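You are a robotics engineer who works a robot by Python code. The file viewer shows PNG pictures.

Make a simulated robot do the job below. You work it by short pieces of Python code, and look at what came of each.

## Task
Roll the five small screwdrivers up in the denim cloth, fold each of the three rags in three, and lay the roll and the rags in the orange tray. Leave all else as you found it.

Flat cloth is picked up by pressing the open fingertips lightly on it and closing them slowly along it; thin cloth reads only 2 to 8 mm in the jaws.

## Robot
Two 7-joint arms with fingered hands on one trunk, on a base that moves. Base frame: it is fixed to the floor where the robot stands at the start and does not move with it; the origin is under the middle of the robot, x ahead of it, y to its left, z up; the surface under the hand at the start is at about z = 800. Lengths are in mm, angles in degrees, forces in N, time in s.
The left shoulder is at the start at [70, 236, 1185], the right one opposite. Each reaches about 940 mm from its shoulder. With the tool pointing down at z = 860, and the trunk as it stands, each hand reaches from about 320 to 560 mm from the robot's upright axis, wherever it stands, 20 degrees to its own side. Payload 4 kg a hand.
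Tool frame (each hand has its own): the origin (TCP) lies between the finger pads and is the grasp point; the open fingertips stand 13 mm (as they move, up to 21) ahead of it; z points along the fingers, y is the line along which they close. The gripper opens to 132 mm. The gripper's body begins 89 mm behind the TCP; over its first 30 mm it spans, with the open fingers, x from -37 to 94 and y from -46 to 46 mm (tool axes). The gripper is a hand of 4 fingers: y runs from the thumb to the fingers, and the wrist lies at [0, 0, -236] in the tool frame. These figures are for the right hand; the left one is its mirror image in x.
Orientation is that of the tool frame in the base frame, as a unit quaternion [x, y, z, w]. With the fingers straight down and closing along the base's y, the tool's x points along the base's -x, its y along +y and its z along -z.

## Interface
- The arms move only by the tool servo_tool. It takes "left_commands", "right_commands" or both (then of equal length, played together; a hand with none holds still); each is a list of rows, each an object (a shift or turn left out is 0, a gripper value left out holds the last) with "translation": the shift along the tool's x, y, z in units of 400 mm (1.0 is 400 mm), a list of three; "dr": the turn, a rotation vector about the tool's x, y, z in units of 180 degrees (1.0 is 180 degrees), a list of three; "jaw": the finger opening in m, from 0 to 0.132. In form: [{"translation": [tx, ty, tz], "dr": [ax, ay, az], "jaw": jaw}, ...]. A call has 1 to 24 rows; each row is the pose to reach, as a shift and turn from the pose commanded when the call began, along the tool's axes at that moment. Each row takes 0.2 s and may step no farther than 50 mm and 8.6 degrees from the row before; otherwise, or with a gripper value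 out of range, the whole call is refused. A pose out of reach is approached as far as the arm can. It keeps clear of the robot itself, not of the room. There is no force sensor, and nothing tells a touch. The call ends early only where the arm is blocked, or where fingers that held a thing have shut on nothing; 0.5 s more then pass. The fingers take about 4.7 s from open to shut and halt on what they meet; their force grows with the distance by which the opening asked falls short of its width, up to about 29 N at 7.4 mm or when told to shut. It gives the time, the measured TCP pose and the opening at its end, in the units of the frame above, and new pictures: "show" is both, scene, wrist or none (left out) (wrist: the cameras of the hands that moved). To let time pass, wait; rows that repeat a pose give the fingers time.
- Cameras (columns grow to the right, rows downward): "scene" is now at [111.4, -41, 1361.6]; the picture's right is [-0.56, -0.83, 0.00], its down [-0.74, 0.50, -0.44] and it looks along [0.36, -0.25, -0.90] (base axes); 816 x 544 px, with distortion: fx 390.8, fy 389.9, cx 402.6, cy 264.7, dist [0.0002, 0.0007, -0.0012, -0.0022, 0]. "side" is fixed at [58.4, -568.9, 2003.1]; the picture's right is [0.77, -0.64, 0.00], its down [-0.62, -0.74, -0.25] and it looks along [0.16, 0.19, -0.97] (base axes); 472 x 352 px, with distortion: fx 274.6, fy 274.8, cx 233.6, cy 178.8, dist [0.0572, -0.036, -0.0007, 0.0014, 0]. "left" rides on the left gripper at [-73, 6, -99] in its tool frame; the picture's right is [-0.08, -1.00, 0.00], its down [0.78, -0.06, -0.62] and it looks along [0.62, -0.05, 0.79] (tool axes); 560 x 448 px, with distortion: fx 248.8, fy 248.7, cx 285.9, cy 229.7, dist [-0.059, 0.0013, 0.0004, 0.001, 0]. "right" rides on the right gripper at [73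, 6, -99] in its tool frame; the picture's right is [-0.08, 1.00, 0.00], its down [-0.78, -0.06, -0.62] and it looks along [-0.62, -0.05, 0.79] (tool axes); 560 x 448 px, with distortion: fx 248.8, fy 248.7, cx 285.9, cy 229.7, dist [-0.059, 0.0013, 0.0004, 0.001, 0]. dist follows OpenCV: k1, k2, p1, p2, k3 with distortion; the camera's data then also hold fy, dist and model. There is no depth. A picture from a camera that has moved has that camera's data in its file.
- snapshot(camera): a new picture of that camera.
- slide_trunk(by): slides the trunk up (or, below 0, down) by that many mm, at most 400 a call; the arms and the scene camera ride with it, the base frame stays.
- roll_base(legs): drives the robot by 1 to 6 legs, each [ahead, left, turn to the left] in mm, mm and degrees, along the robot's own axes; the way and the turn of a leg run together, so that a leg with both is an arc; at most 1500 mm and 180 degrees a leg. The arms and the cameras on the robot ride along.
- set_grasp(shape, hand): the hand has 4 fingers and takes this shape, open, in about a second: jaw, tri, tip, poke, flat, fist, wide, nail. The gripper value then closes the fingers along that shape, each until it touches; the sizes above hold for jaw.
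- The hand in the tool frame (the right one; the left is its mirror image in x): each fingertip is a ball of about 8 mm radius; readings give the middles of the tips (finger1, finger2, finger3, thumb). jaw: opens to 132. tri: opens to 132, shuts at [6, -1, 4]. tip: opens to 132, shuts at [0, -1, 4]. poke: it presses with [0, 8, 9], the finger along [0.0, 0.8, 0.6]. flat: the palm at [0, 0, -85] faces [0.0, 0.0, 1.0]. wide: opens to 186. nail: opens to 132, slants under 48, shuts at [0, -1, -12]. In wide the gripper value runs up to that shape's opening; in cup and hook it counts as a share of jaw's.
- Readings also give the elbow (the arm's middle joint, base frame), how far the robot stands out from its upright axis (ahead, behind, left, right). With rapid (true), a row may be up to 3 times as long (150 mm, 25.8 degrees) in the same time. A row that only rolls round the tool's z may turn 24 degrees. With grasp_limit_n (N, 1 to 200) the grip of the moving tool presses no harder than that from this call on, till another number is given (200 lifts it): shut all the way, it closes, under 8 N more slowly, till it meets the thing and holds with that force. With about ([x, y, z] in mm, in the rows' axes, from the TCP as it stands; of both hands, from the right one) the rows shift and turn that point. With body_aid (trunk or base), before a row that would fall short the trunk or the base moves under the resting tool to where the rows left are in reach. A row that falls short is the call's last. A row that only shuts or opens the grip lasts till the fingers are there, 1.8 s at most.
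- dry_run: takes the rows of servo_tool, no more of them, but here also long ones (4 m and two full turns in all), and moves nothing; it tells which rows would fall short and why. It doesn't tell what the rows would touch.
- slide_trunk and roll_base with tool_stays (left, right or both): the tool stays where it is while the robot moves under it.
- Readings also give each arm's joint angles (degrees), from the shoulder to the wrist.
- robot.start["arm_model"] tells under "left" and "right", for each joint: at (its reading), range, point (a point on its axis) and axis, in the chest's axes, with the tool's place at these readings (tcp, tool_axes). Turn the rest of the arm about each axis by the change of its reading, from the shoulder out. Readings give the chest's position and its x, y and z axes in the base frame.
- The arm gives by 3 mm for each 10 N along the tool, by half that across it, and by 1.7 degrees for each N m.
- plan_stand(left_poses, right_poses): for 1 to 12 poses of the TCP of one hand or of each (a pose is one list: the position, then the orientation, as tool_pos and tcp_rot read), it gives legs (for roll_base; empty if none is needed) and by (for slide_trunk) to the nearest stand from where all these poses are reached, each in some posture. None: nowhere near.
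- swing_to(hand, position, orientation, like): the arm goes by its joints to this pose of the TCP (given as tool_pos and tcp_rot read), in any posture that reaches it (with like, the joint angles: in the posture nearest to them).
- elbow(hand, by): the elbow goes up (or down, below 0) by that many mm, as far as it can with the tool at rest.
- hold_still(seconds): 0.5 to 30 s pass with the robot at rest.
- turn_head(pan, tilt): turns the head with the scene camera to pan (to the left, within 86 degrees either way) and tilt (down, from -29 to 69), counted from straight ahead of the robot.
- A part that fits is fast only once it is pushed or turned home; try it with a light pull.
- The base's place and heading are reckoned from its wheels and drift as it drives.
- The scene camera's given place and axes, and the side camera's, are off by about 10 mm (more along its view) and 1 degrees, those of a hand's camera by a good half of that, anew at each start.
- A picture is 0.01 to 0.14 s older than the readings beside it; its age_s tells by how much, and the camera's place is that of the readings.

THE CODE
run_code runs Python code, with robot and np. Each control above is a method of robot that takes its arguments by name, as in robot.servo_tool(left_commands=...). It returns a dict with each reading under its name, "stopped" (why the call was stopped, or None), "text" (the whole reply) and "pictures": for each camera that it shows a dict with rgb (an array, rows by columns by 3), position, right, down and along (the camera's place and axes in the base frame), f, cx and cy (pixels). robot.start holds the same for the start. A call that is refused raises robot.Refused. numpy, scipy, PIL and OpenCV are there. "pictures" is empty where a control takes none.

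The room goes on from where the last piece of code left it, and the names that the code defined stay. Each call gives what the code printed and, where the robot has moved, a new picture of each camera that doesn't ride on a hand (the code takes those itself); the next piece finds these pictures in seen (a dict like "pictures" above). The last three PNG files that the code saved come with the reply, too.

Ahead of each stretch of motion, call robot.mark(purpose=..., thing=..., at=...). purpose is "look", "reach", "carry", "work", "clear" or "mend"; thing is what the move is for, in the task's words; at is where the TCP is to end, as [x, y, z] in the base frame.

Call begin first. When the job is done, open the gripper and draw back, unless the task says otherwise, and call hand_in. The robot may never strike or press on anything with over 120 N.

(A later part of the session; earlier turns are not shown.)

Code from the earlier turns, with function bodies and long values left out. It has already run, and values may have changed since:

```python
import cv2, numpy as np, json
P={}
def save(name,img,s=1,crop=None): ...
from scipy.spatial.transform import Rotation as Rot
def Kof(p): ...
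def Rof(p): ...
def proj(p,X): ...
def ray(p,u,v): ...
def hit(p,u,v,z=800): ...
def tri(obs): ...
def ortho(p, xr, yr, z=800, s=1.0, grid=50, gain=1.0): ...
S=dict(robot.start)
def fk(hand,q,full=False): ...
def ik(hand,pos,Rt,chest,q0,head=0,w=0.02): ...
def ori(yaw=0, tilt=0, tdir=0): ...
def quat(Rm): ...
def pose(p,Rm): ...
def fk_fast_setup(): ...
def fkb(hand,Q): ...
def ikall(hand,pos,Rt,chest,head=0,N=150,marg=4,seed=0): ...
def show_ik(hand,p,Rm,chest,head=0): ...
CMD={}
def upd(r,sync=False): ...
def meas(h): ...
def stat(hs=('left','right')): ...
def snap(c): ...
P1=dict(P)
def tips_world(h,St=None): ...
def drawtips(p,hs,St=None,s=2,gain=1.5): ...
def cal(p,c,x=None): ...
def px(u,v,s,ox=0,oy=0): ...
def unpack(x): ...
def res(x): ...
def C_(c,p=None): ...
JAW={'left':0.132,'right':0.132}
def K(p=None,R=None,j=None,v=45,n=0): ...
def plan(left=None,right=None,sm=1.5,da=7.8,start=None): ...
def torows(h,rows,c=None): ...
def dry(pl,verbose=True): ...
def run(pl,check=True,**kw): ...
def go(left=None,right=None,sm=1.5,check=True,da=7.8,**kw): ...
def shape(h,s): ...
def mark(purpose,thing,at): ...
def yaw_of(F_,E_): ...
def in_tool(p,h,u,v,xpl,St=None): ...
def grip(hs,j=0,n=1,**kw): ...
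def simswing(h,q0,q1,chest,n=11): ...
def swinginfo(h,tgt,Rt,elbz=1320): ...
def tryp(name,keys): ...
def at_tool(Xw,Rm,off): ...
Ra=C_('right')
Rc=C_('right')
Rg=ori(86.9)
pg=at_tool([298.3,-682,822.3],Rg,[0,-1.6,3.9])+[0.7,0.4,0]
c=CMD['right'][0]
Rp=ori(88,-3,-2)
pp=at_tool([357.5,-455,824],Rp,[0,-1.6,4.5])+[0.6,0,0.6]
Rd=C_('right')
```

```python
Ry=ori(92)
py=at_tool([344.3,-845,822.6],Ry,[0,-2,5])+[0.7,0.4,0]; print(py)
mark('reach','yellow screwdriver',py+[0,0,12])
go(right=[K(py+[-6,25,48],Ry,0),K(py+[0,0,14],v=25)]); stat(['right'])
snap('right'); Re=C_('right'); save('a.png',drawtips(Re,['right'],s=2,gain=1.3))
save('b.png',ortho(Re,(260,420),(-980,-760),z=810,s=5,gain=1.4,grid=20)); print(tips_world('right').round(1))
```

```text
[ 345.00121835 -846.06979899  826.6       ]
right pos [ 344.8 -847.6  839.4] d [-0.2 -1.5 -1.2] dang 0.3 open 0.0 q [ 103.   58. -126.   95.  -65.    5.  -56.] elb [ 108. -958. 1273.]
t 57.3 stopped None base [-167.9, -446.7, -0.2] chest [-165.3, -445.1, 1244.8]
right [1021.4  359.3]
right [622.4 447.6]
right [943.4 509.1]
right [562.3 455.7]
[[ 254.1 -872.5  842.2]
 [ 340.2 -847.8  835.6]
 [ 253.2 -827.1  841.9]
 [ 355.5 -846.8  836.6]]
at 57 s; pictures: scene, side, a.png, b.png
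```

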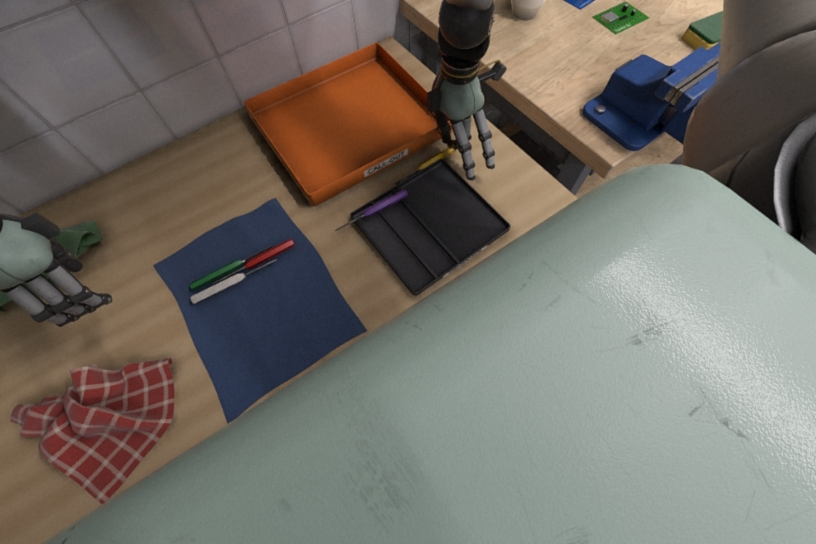

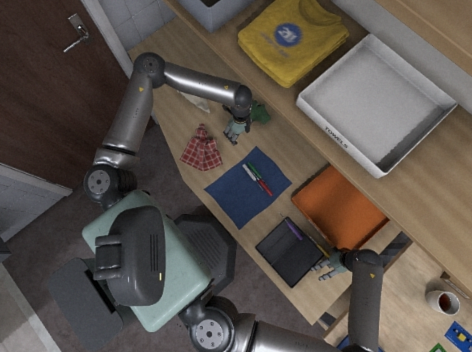

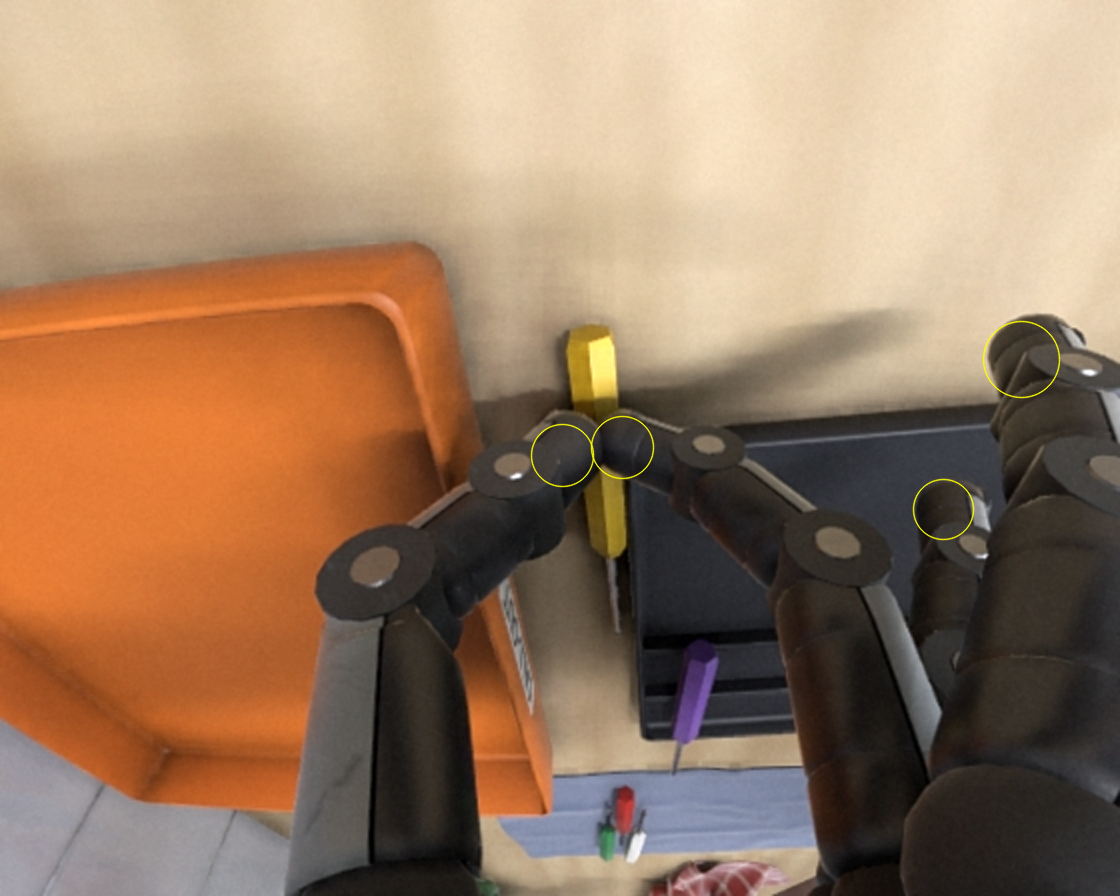

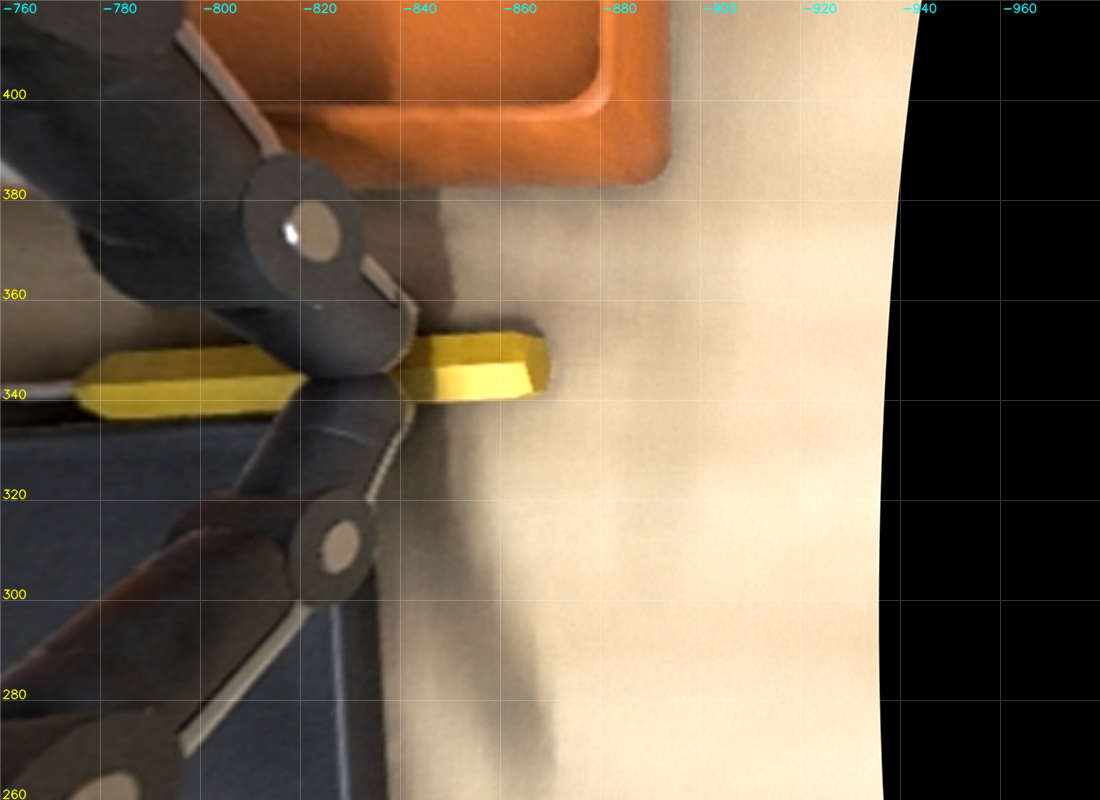

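```python
p1=np.array([344.6,-843,823.3])
mark('work','yellow screwdriver',[335,-930,823])
go(right=[K(p1,v=9)]); stat(['right']); print(tips_world('right').round(1))
snap('right'); save('a.png',P['right']['rgb'],2)
go(right=[K(p1+[1,-45,0],v=15),K(p1+[-9,-86,0],ori(86),v=15)]); stat(['right'])
snap('right'); Re=C_('right'); save('b.png',P['right']['rgb'],2)
save('c.png',ortho(Re,(220,420),(-1000,-780),z=810,s=5,gain=1.4,grid=20))
```

```text
right pos [ 344.  -843.8  823.4] d [-0.6 -0.8  0.1] dang 0.2 open 0.0 q [ 100.   57. -126.   94.  -63.    4.  -55.] elb [ 113. -955. 1266.]
t 58.6 stopped None base [-167.9, -446.7, -0.2] chest [-165.8, -445.0, 1244.9]
[[ 251.8 -869.5  827.8]
 [ 338.9 -843.4  818.6]
 [ 250.8 -823.9  827.9]
 [ 354.7 -843.   820.6]]
right pos [ 335.6 -929.2  823.7] d [ 0.  -0.2  0.4] dang 0.5 open 0.0 q [  99.   64. -123.   86.  -65.    6.  -64.] elb [  77. -980. 1254.]
t 60.6 stopped None base [-167.9, -446.8, -0.2] chest [-165.8, -445.0, 1242.0]
at 61 s; pictures: scene, side, a.png, b.png, c.png
```

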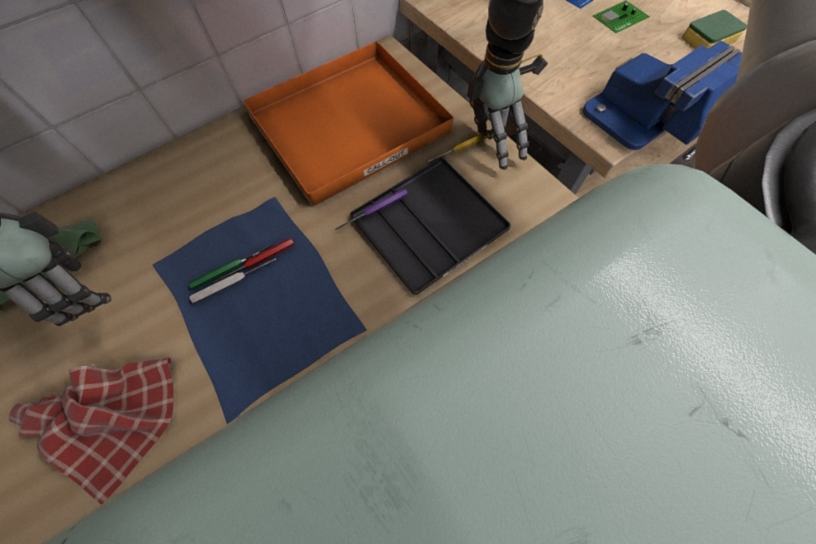

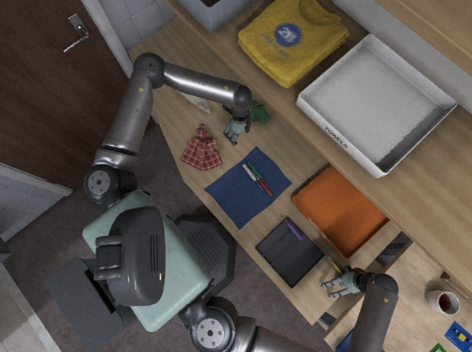

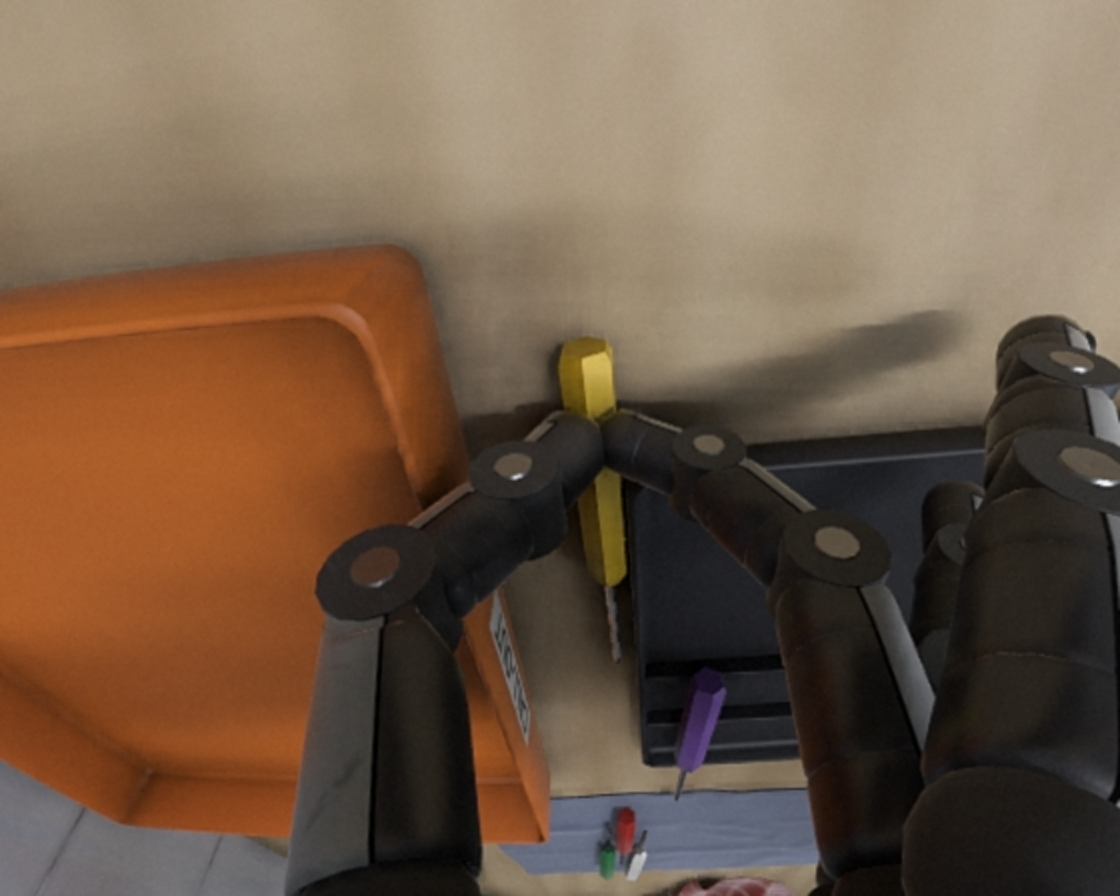

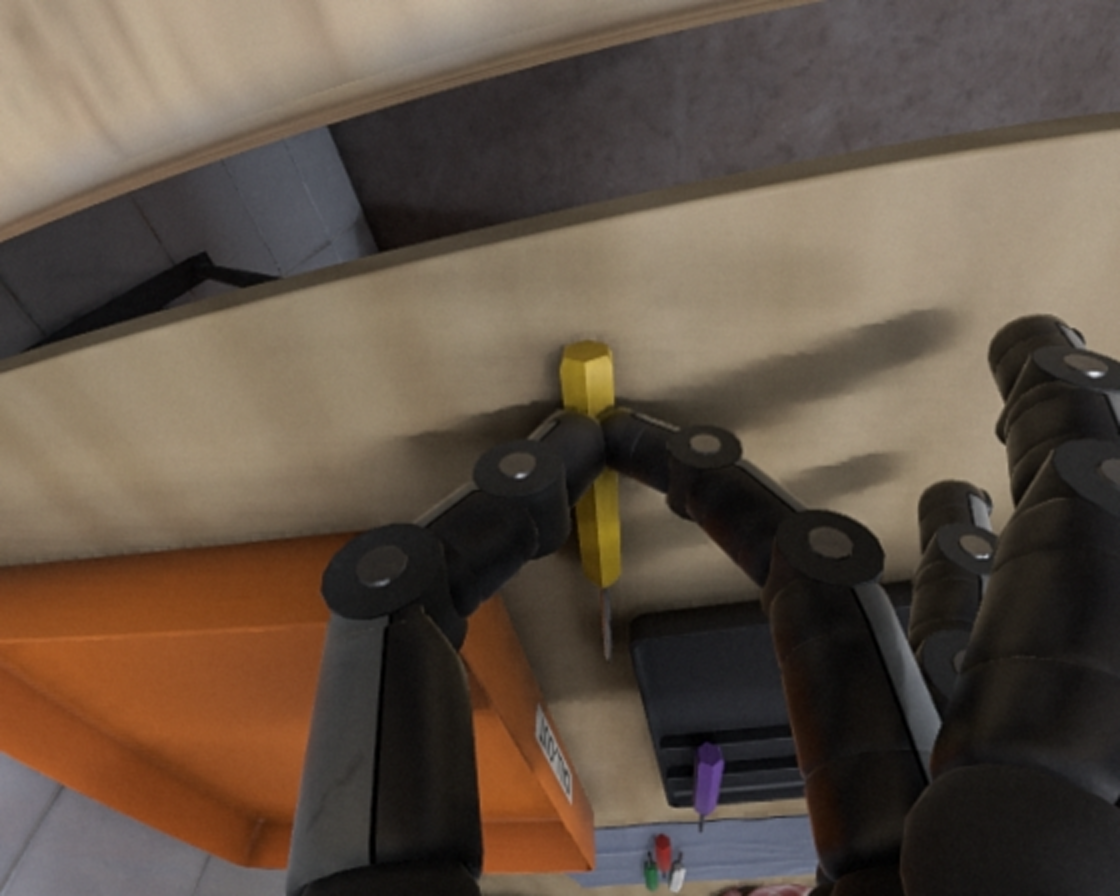

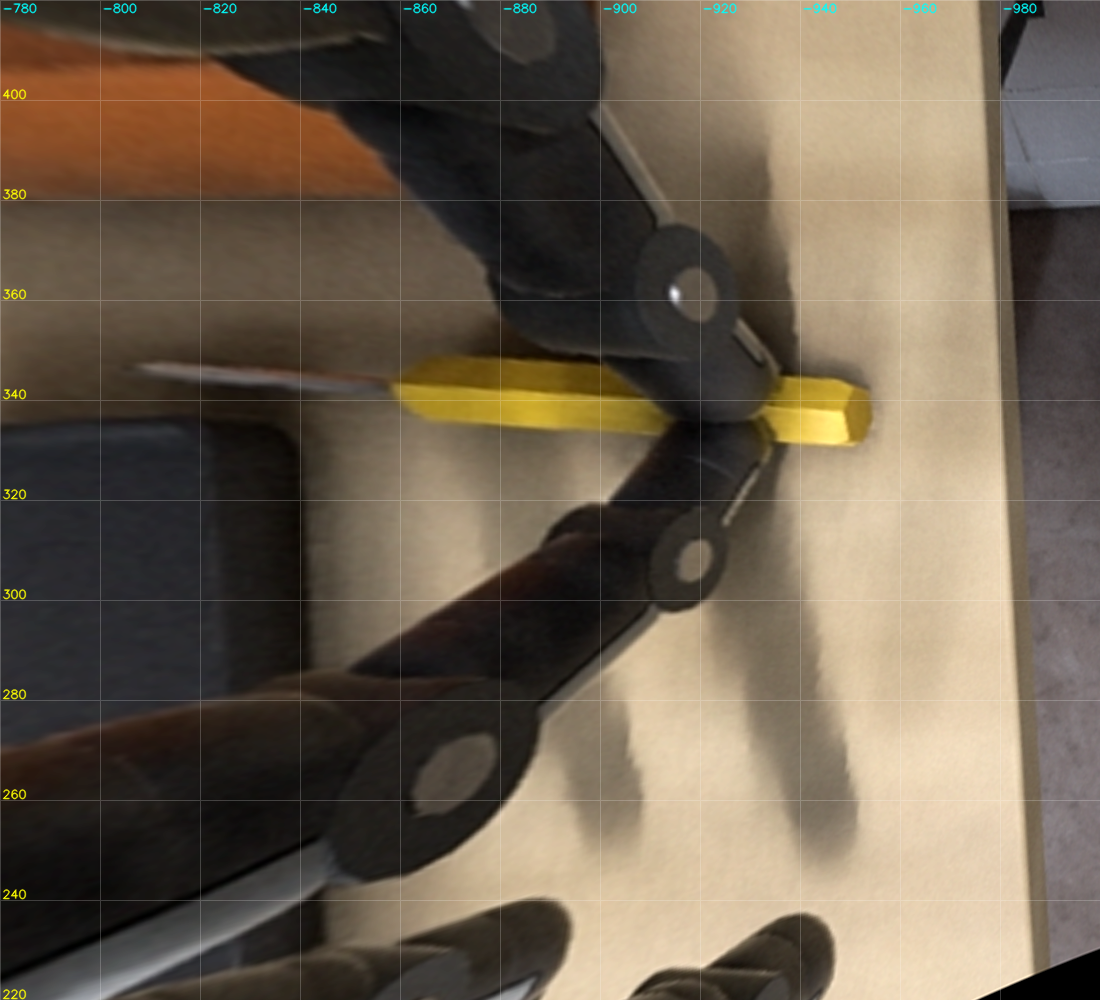

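```python
def rollx(Rm,a): return Rot.from_euler('x',a,degrees=True).as_matrix()@Rm
Ry=rollx(ori(82.5,-5,-7.5),-4); print(Ry[:,2])
py=np.array([340,-907.5,813.2])-Ry@np.array([0,-0.8,-11.5])+[0.5,0.3,-0.3]; print(py)
mark('reach','yellow screwdriver',py)
go(right=[K(CMD['right'][0]+[0,2,18],v=15),K(py+[0,4,72],Ry,v=35)])
shape('right','nail')
go(right=[K(py+[0,3,62],Ry,25,n=11),K(py+[0,0,28],v=12)]); stat(['right'])
snap('right'); Re=C_('right'); save('b.png',P['right']['rgb'],2)
save('c.png',ortho(Re,(220,420),(-1000,-780),z=809,s=5,gain=1.4,grid=20)); print(tips_world('right').round(1))
```

```text
[-0.08641011 -0.05814263 -0.99456158]
[ 338.71614601 -907.76000634  801.52484032]
right pos [ 338.6 -908.4  828. ] d [-0.1 -0.6 -1.5] dang 0.2 open 25.1 q [  98.   58. -122.   84.  -70.    6.  -56.] elb [ 110. -958. 1258.]
t 68.6 stopped None base [-167.9, -446.7, -0.2] chest [-165.1, -445.1, 1245.9]
[[ 234.9 -915.9  848.5]
 [ 319.6 -905.   839.3]
 [ 241.4 -871.2  846.1]
 [ 361.6 -910.7  839.5]]
at 69 s; pictures: scene, side, b.png, c.png
```

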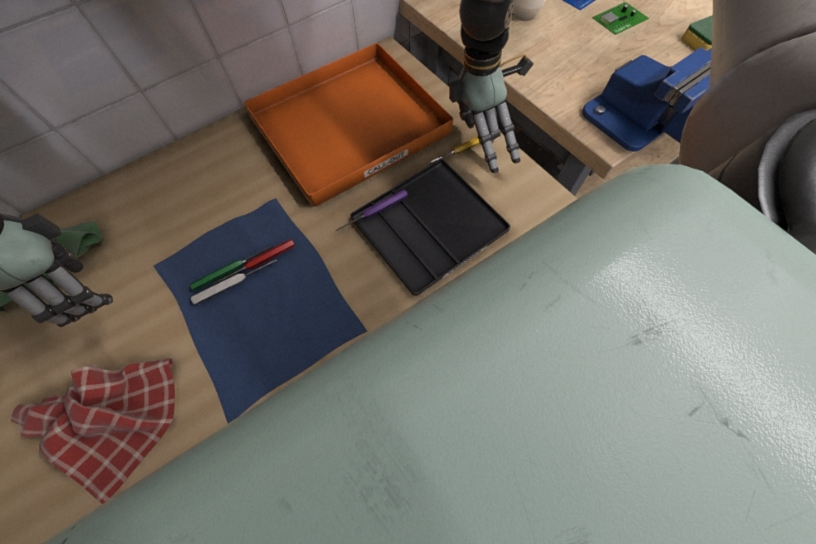

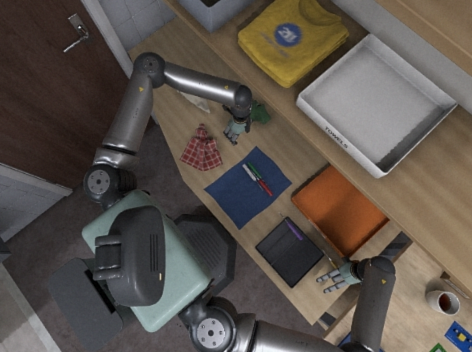

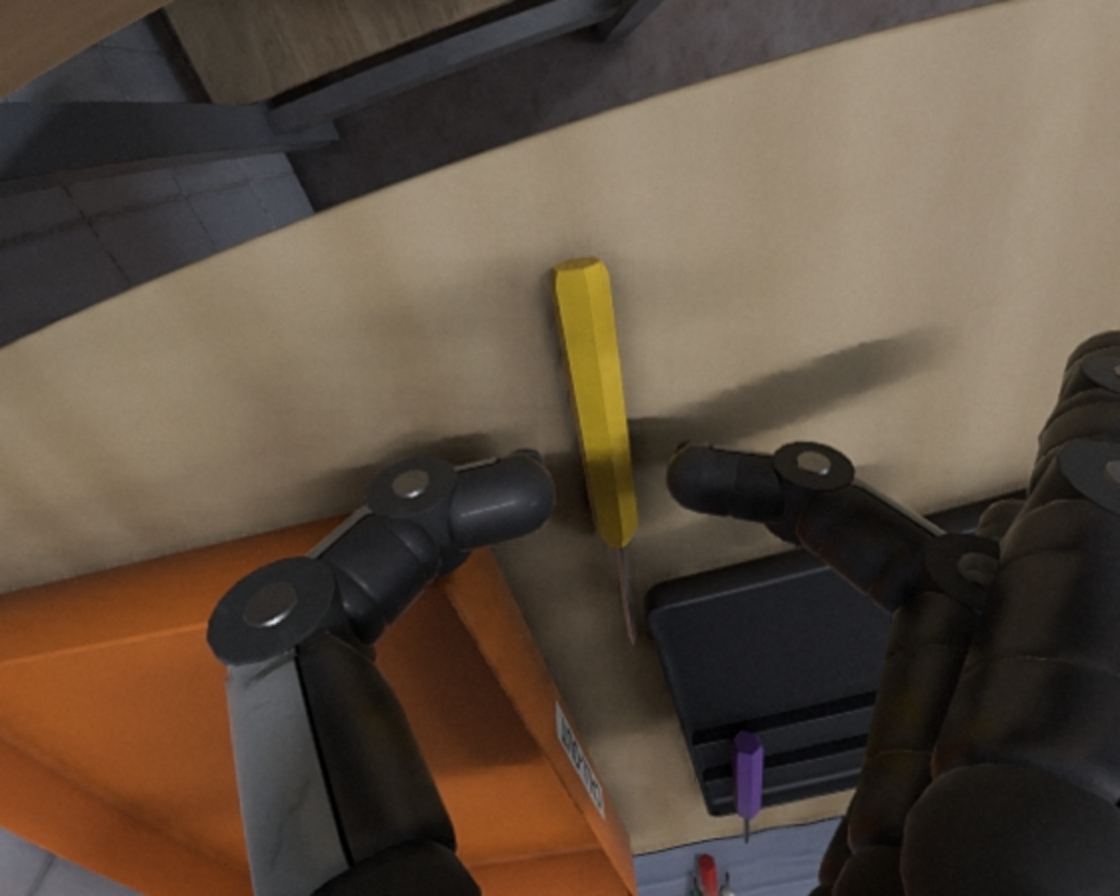

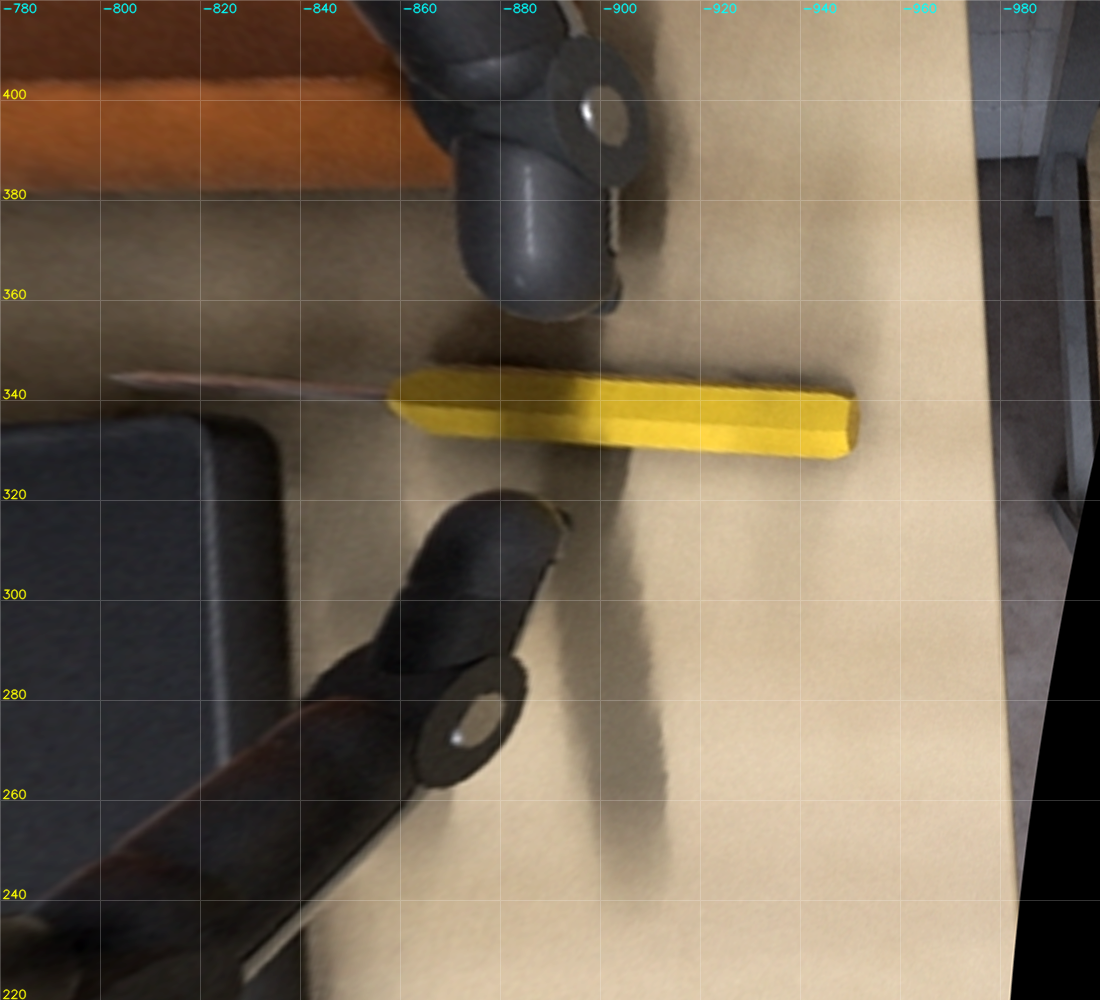

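```python
py2=py+[-3,0.5,1.0]
go(right=[K(py2,v=11)]); stat(['right']); print(tips_world('right').round(1))
grip('right',0,grasp_limit_n=9); stat(['right'])
c=CMD['right'][0]
Rp=rollx(ori(88,-9,-2),-4)
pp=at_tool([357.5,-458,822.5],Rp,[0,-1.7,-11.0])+[0.6,0,0.5]; print(pp)
if 3<S['right_opening']<16:
    mark('carry','yellow screwdriver',pp)
    go(right=[K(c+[0,0,18],v=10),K(c+[-4,4,62],v=25),K(c+[-10,90,72],v=40),K(pp+[-8,-25,58],Rp,v=40),K(pp+[0,0,15],v=25),K(pp,v=12)]); stat(['right'])
snap('right'); snap('left'); save('a.png',P['right']['rgb'],2); save('b.png',P['left']['rgb'],3,(150,200,400,400))
```

```text
right pos [ 335.4 -907.9  801.4] d [-0.3 -0.6 -1.1] dang 0.3 open 25.1 q [  94.   57. -122.   83.  -67.    5.  -56.] elb [ 114. -955. 1246.]
t 69.6 stopped None base [-167.9, -446.7, -0.2] chest [-165.1, -445.2, 1245.9]
[[ 231.7 -915.4  821.9]
 [ 316.4 -904.5  812.8]
 [ 238.2 -870.7  819.5]
 [ 358.4 -910.2  812.9]]
right pos [ 335.5 -907.8  801.8] d [-0.2 -0.5 -0.7] dang 0.3 open 7.6 q [  94.   57. -122.   83.  -67.    5.  -56.] elb [ 114. -955. 1246.]
t 71.3 stopped None base [-167.9, -446.7, -0.2] chest [-165.1, -445.1, 1245.9]
[ 356.7022218  -460.02095928  811.41890776]
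right pos [ 356.3 -460.9  811.8] d [-0.4 -0.9  0.4] dang 0.5 open 6.5 q [  94.    0. -121.   72.  -67.   20.  -15.] elb [ 248. -655. 1250.]
t 76.3 stopped None base [-167.9, -446.7, -0.2] chest [-164.6, -443.2, 1244.8]
at 76 s; pictures: scene, side, a.png, b.png
```

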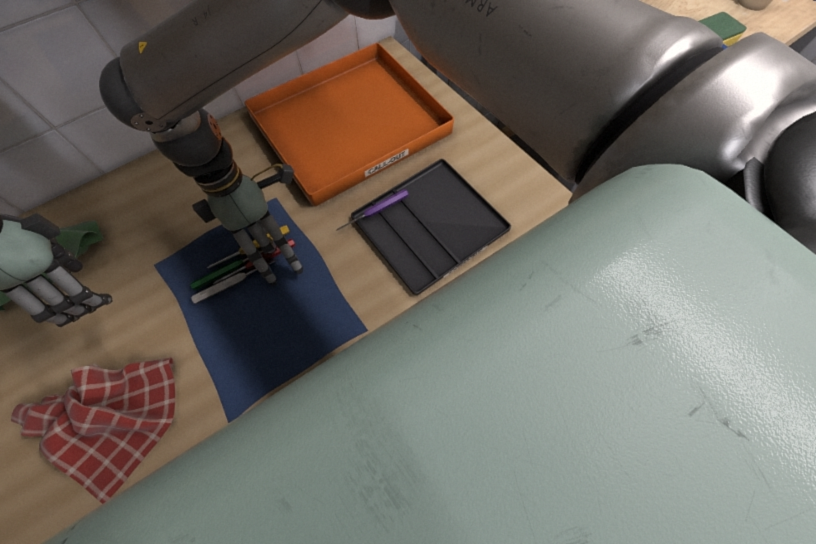

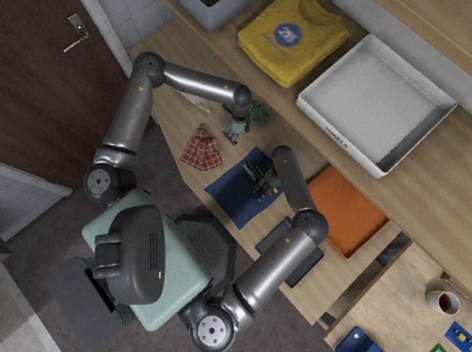

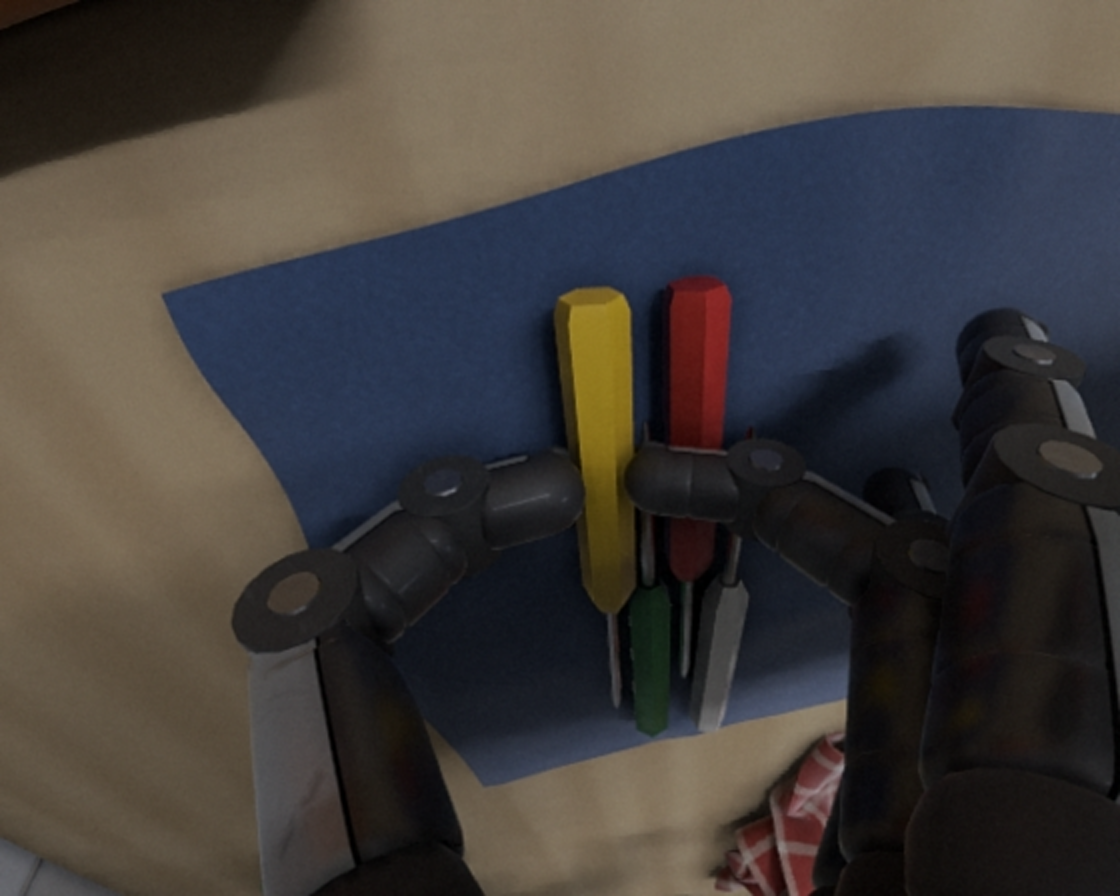

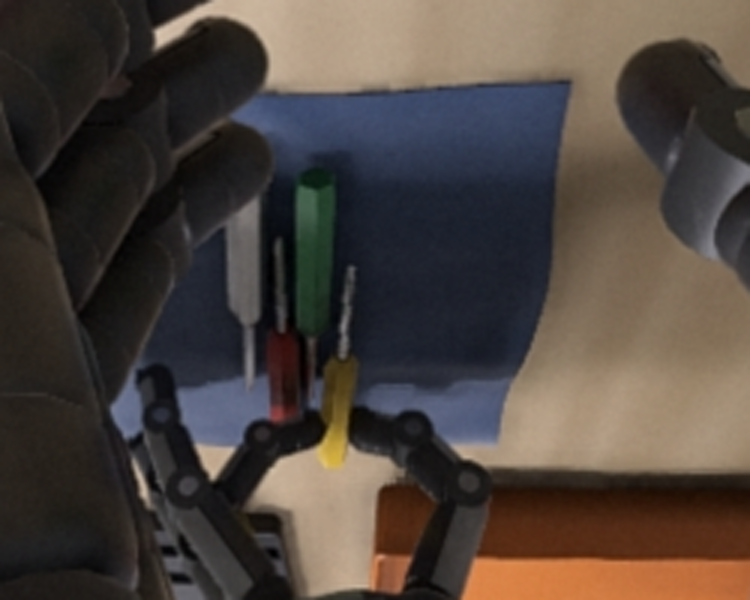

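```python
ERR=np.array([-0.4,-0.7,-0.5])
mark('clear','yellow screwdriver',pp+[0,0,45])
grip('right',22)
Rg=ori(89,-2,-1)
pg=at_tool([303.5,-684,825],Rg,[0,-0.5,-11.6])
mark('reach','purple screwdriver',pg)
go(right=[K(pp+[0,0,42],v=25,j=26),K(pg+[8,30,52],Rg,26),K(pg+[0,0,24],v=22)]); stat(['right'])
snap('right'); Re=C_('right'); snap('left'); save('a.png',P['right']['rgb'],2); save('b.png',P['left']['rgb'],3,(150,200,400,400))
save('c.png',ortho(Re,(240,380),(-780,-560),z=820.3,s=5,gain=1.8,grid=20)); print(tips_world('right').round(1))
```

```text
right pos [ 303.1 -684.3  837.7] d [ 0.1 -1.  -0.2] dang 0.3 open 26.2 q [ 101.   43. -124.  110.  -64.    1.  -25.] elb [ 172. -896. 1282.]
t 80.8 stopped None base [-167.9, -446.7, -0.2] chest [-164.9, -444.4, 1244.9]
[[ 202.7 -705.6  851.7]
 [ 282.  -684.3  848.6]
 [ 201.  -659.8  854.5]
 [ 325.5 -684.5  850.4]]
at 81 s; pictures: scene, side, a.png, b.png, c.png
```

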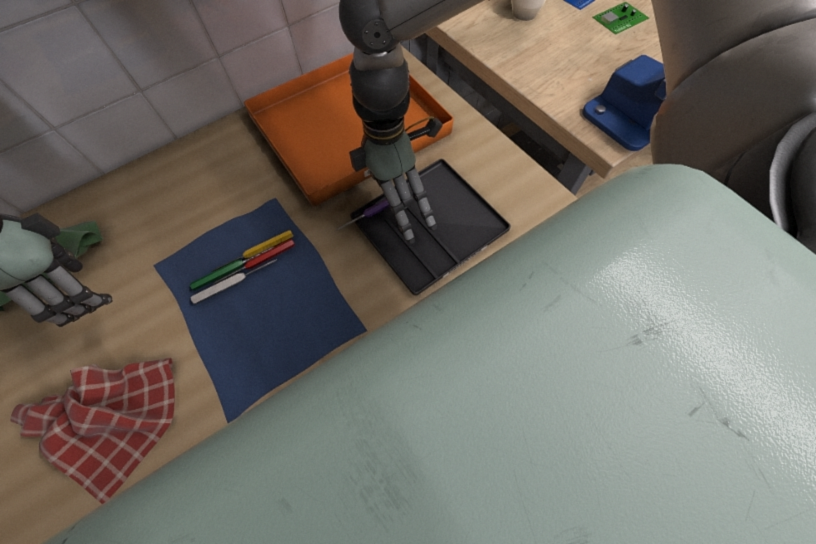

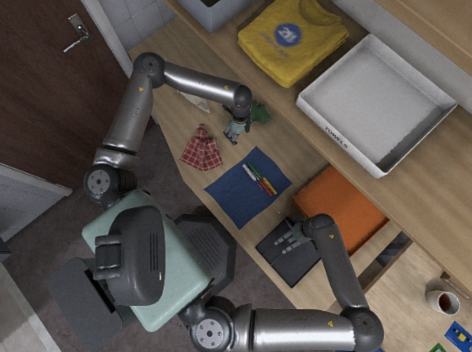

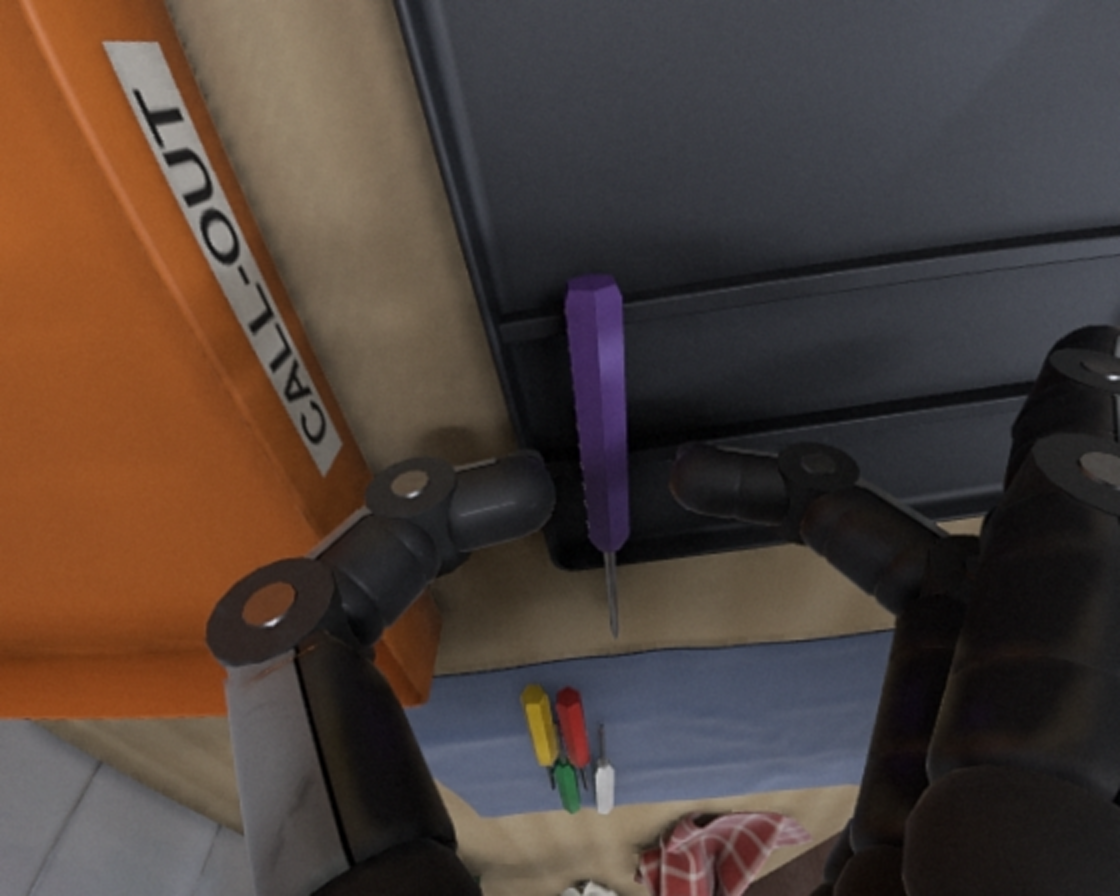

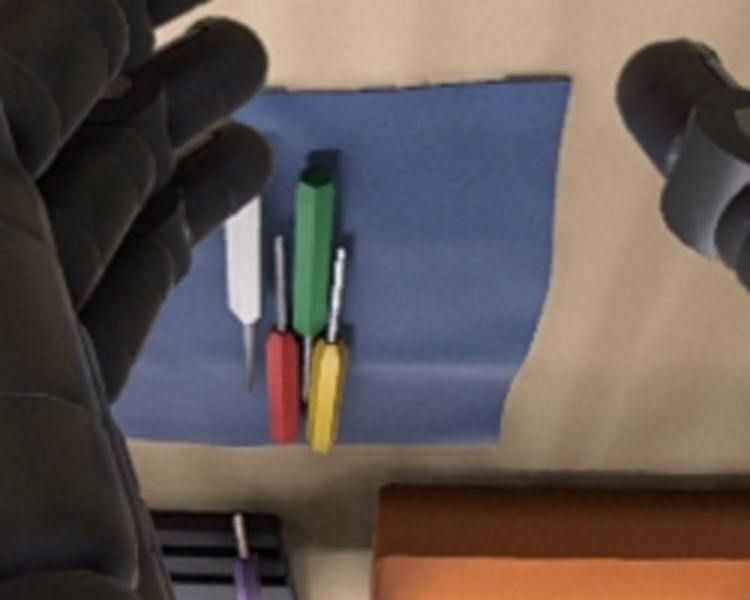

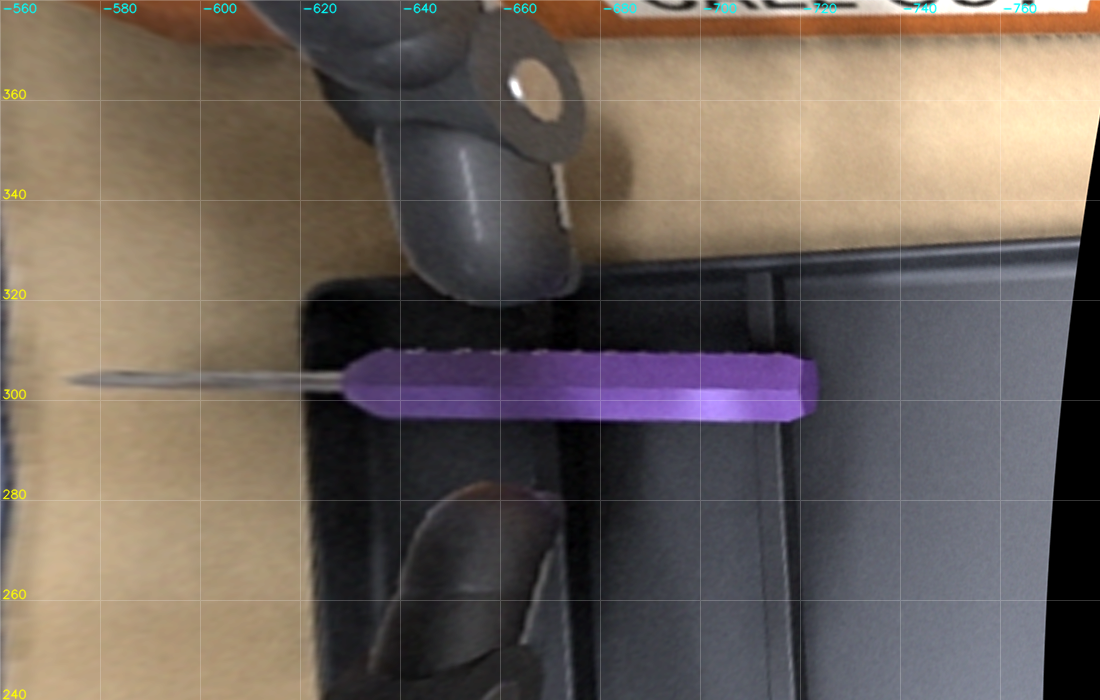

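```python
Rg=ori(89.5,-2,-0.5)
pg2=CMD['right'][0]+[-0.6,15,-25.2]
go(right=[K(pg2+[0,0,12],Rg,v=20),K(pg2,v=10)]); stat(['right']); print(tips_world('right').round(1))
grip('right',0,grasp_limit_n=9); stat(['right'])
c=CMD['right'][0]
Rp=ori(87,-3,-3)
pp=at_tool([344.5,-449,828],Rp,[0,-1.7,-11.0]); print(pp)
if 3<S['right_opening']<16:
    mark('carry','purple screwdriver',pp)
    go(right=[K(c+[0,0,20],v=11),K(c+[4,12,52],v=28),K(pp+[-4,-20,46],Rp,v=40),K(pp+[0,0,15],v=25),K(pp,v=11)]); stat(['right'])
snap('right'); snap('left'); save('a.png',P['right']['rgb'],2); save('b.png',P['left']['rgb'],3,(150,200,400,400))
```

```text
right pos [ 302.4 -669.2  812.3] d [ 0.  -0.9 -0.4] dang 0.2 open 26.2 q [  98.   40. -125.  108.  -61.   -0.  -24.] elb [ 185. -880. 1270.]
t 81.9 stopped None base [-167.9, -446.7, -0.2] chest [-164.9, -444.5, 1245.1]
[[ 202.3 -691.7  826.4]
 [ 281.4 -669.4  823.2]
 [ 200.  -645.9  829.3]
 [ 324.8 -669.2  824.9]]
right pos [ 302.6 -669.2  812.5] d [ 0.2 -0.9 -0.2] dang 0.2 open 8.0 q [  98.   40. -125.  108.  -61.   -0.  -24.] elb [ 185. -881. 1270.]
t 83.6 stopped None base [-167.9, -446.7, -0.2] chest [-164.8, -444.3, 1245.1]
[ 342.62974984 -448.18102123  817.60404624]
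right pos [ 342.2 -449.5  818.4] d [-0.4 -1.3  0.8] dang 0.1 open 7.2 q [  94.    6. -117.   84.  -64.    9.   -8.] elb [ 249. -688. 1253.]
t 87.2 stopped None base [-167.9, -446.7, -0.2] chest [-164.6, -442.9, 1245.2]
at 87 s; pictures: scene, side, a.png, b.png
```

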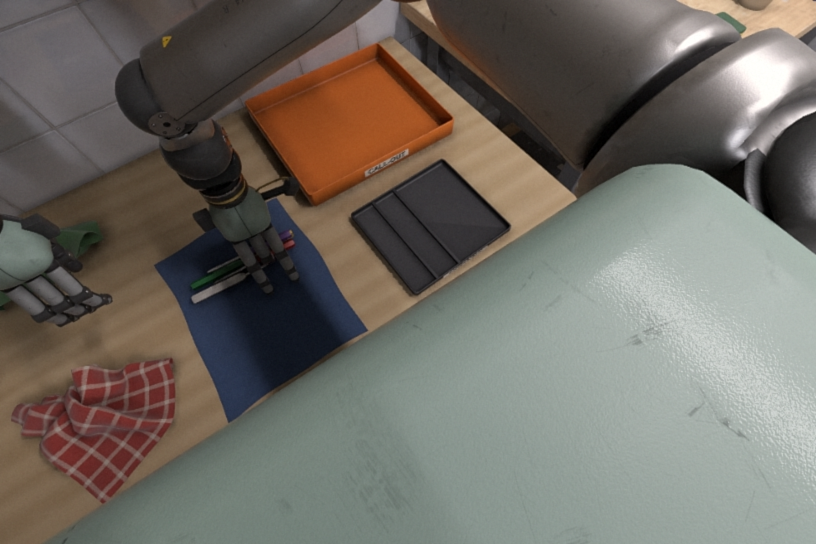

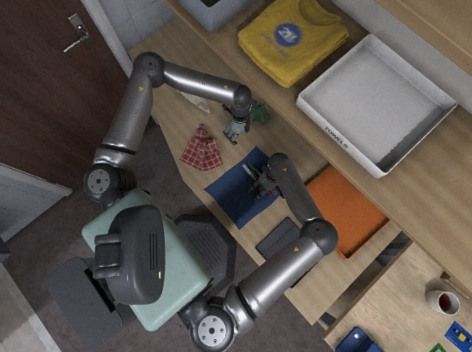

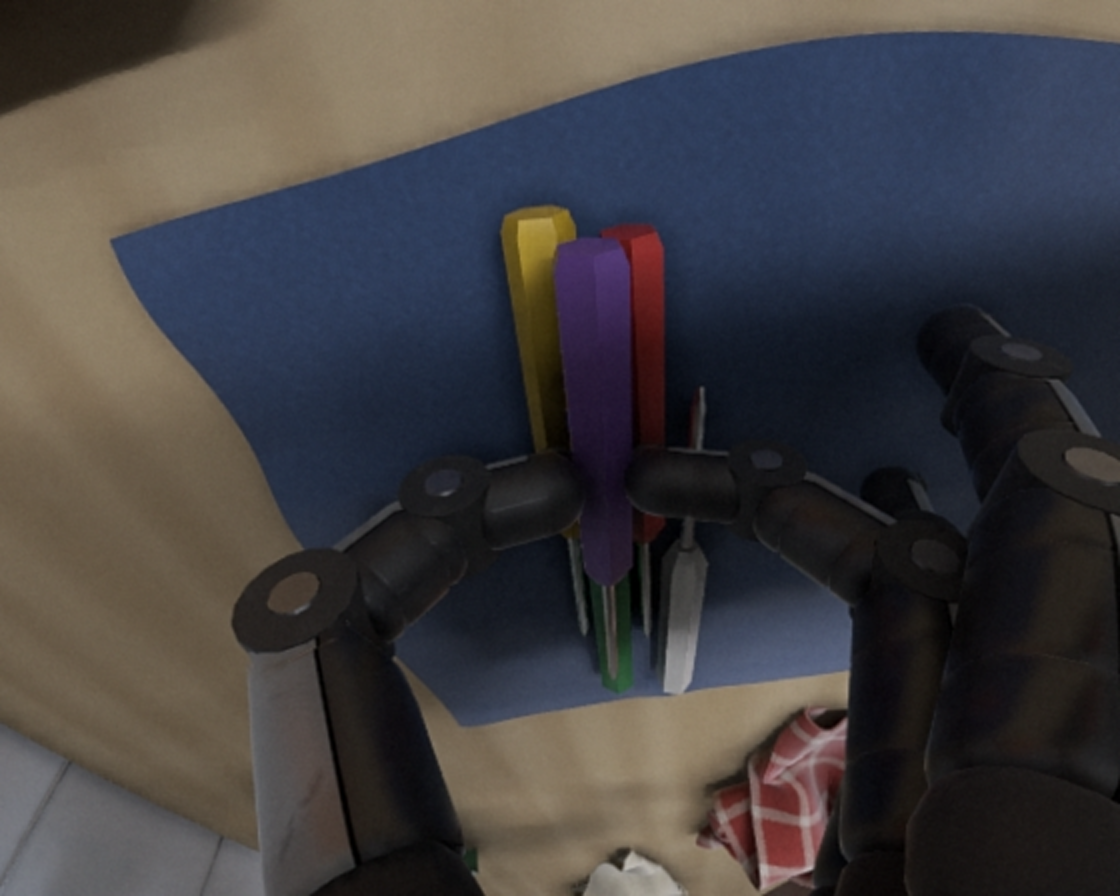

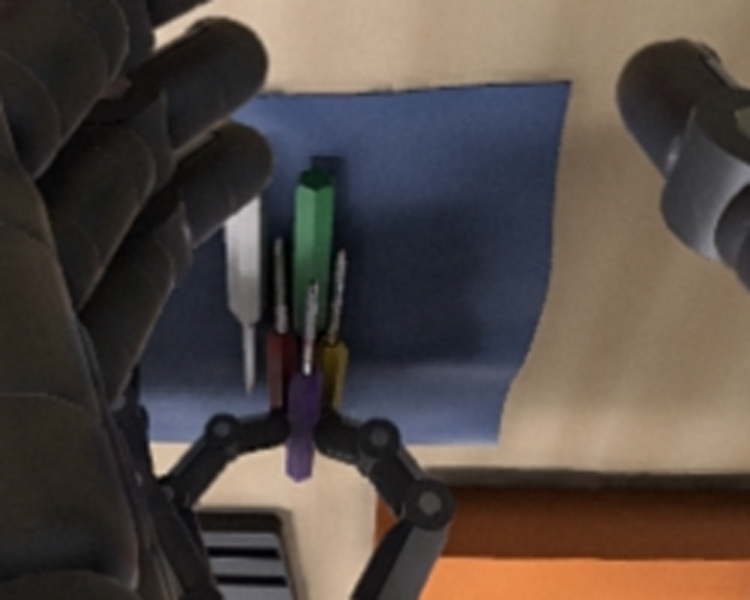

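```python
Lprev=C_('left'); Rprev=C_('right')
mark('clear','purple screwdriver',pp+[30,-15,60])
grip('right',24)
go(right=[K(pp+[0,0,28],v=20),K(pp+[35,-15,62],ori(90),v=35)])
mark('reach','denim cloth',[410,-475,850])
shape('right','jaw')
pl=plan(right=[K([410,-475,850],ori(90),28,n=14)],left=[K([408,-332,853],ori(90),28)])
run(pl); stat(); print(S['left_fingertips'],S['right_fingertips'])
snap('right'); snap('left'); save('a.png',P['right']['rgb'],2); save('b.png',P['left']['rgb'],2)
```

```text
left pos [ 406.3 -330.5  854.6] d [-1.7  1.5  1.6] dang 0.5 open 27.4 q [  95.   20. -113.   83.  -69.    8.  -26.] elb [ 236. -119. 1265.]
right pos [ 409.5 -476.4  850.8] d [-0.5 -1.4  0.8] dang 0.2 open 28.1 q [  97.    7. -118.   76.  -65.   13.  -20.] elb [ 248. -692. 1273.]
t 95.2 stopped None base [-167.9, -446.7, -0.2] chest [-164.1, -443.9, 1245.3]
[[-22.9, 21.1, 4.9], [0.0, 21.5, 4.8], [23.6, 22.1, 5.0], [-0.6, -23.3, 2.7]] [[22.5, 21.7, 4.4], [0.3, 22.6, 4.4], [-23.5, 21.9, 4.7], [0.4, -24.5, 3.4]]
at 95 s; pictures: scene, side, a.png, b.png
```

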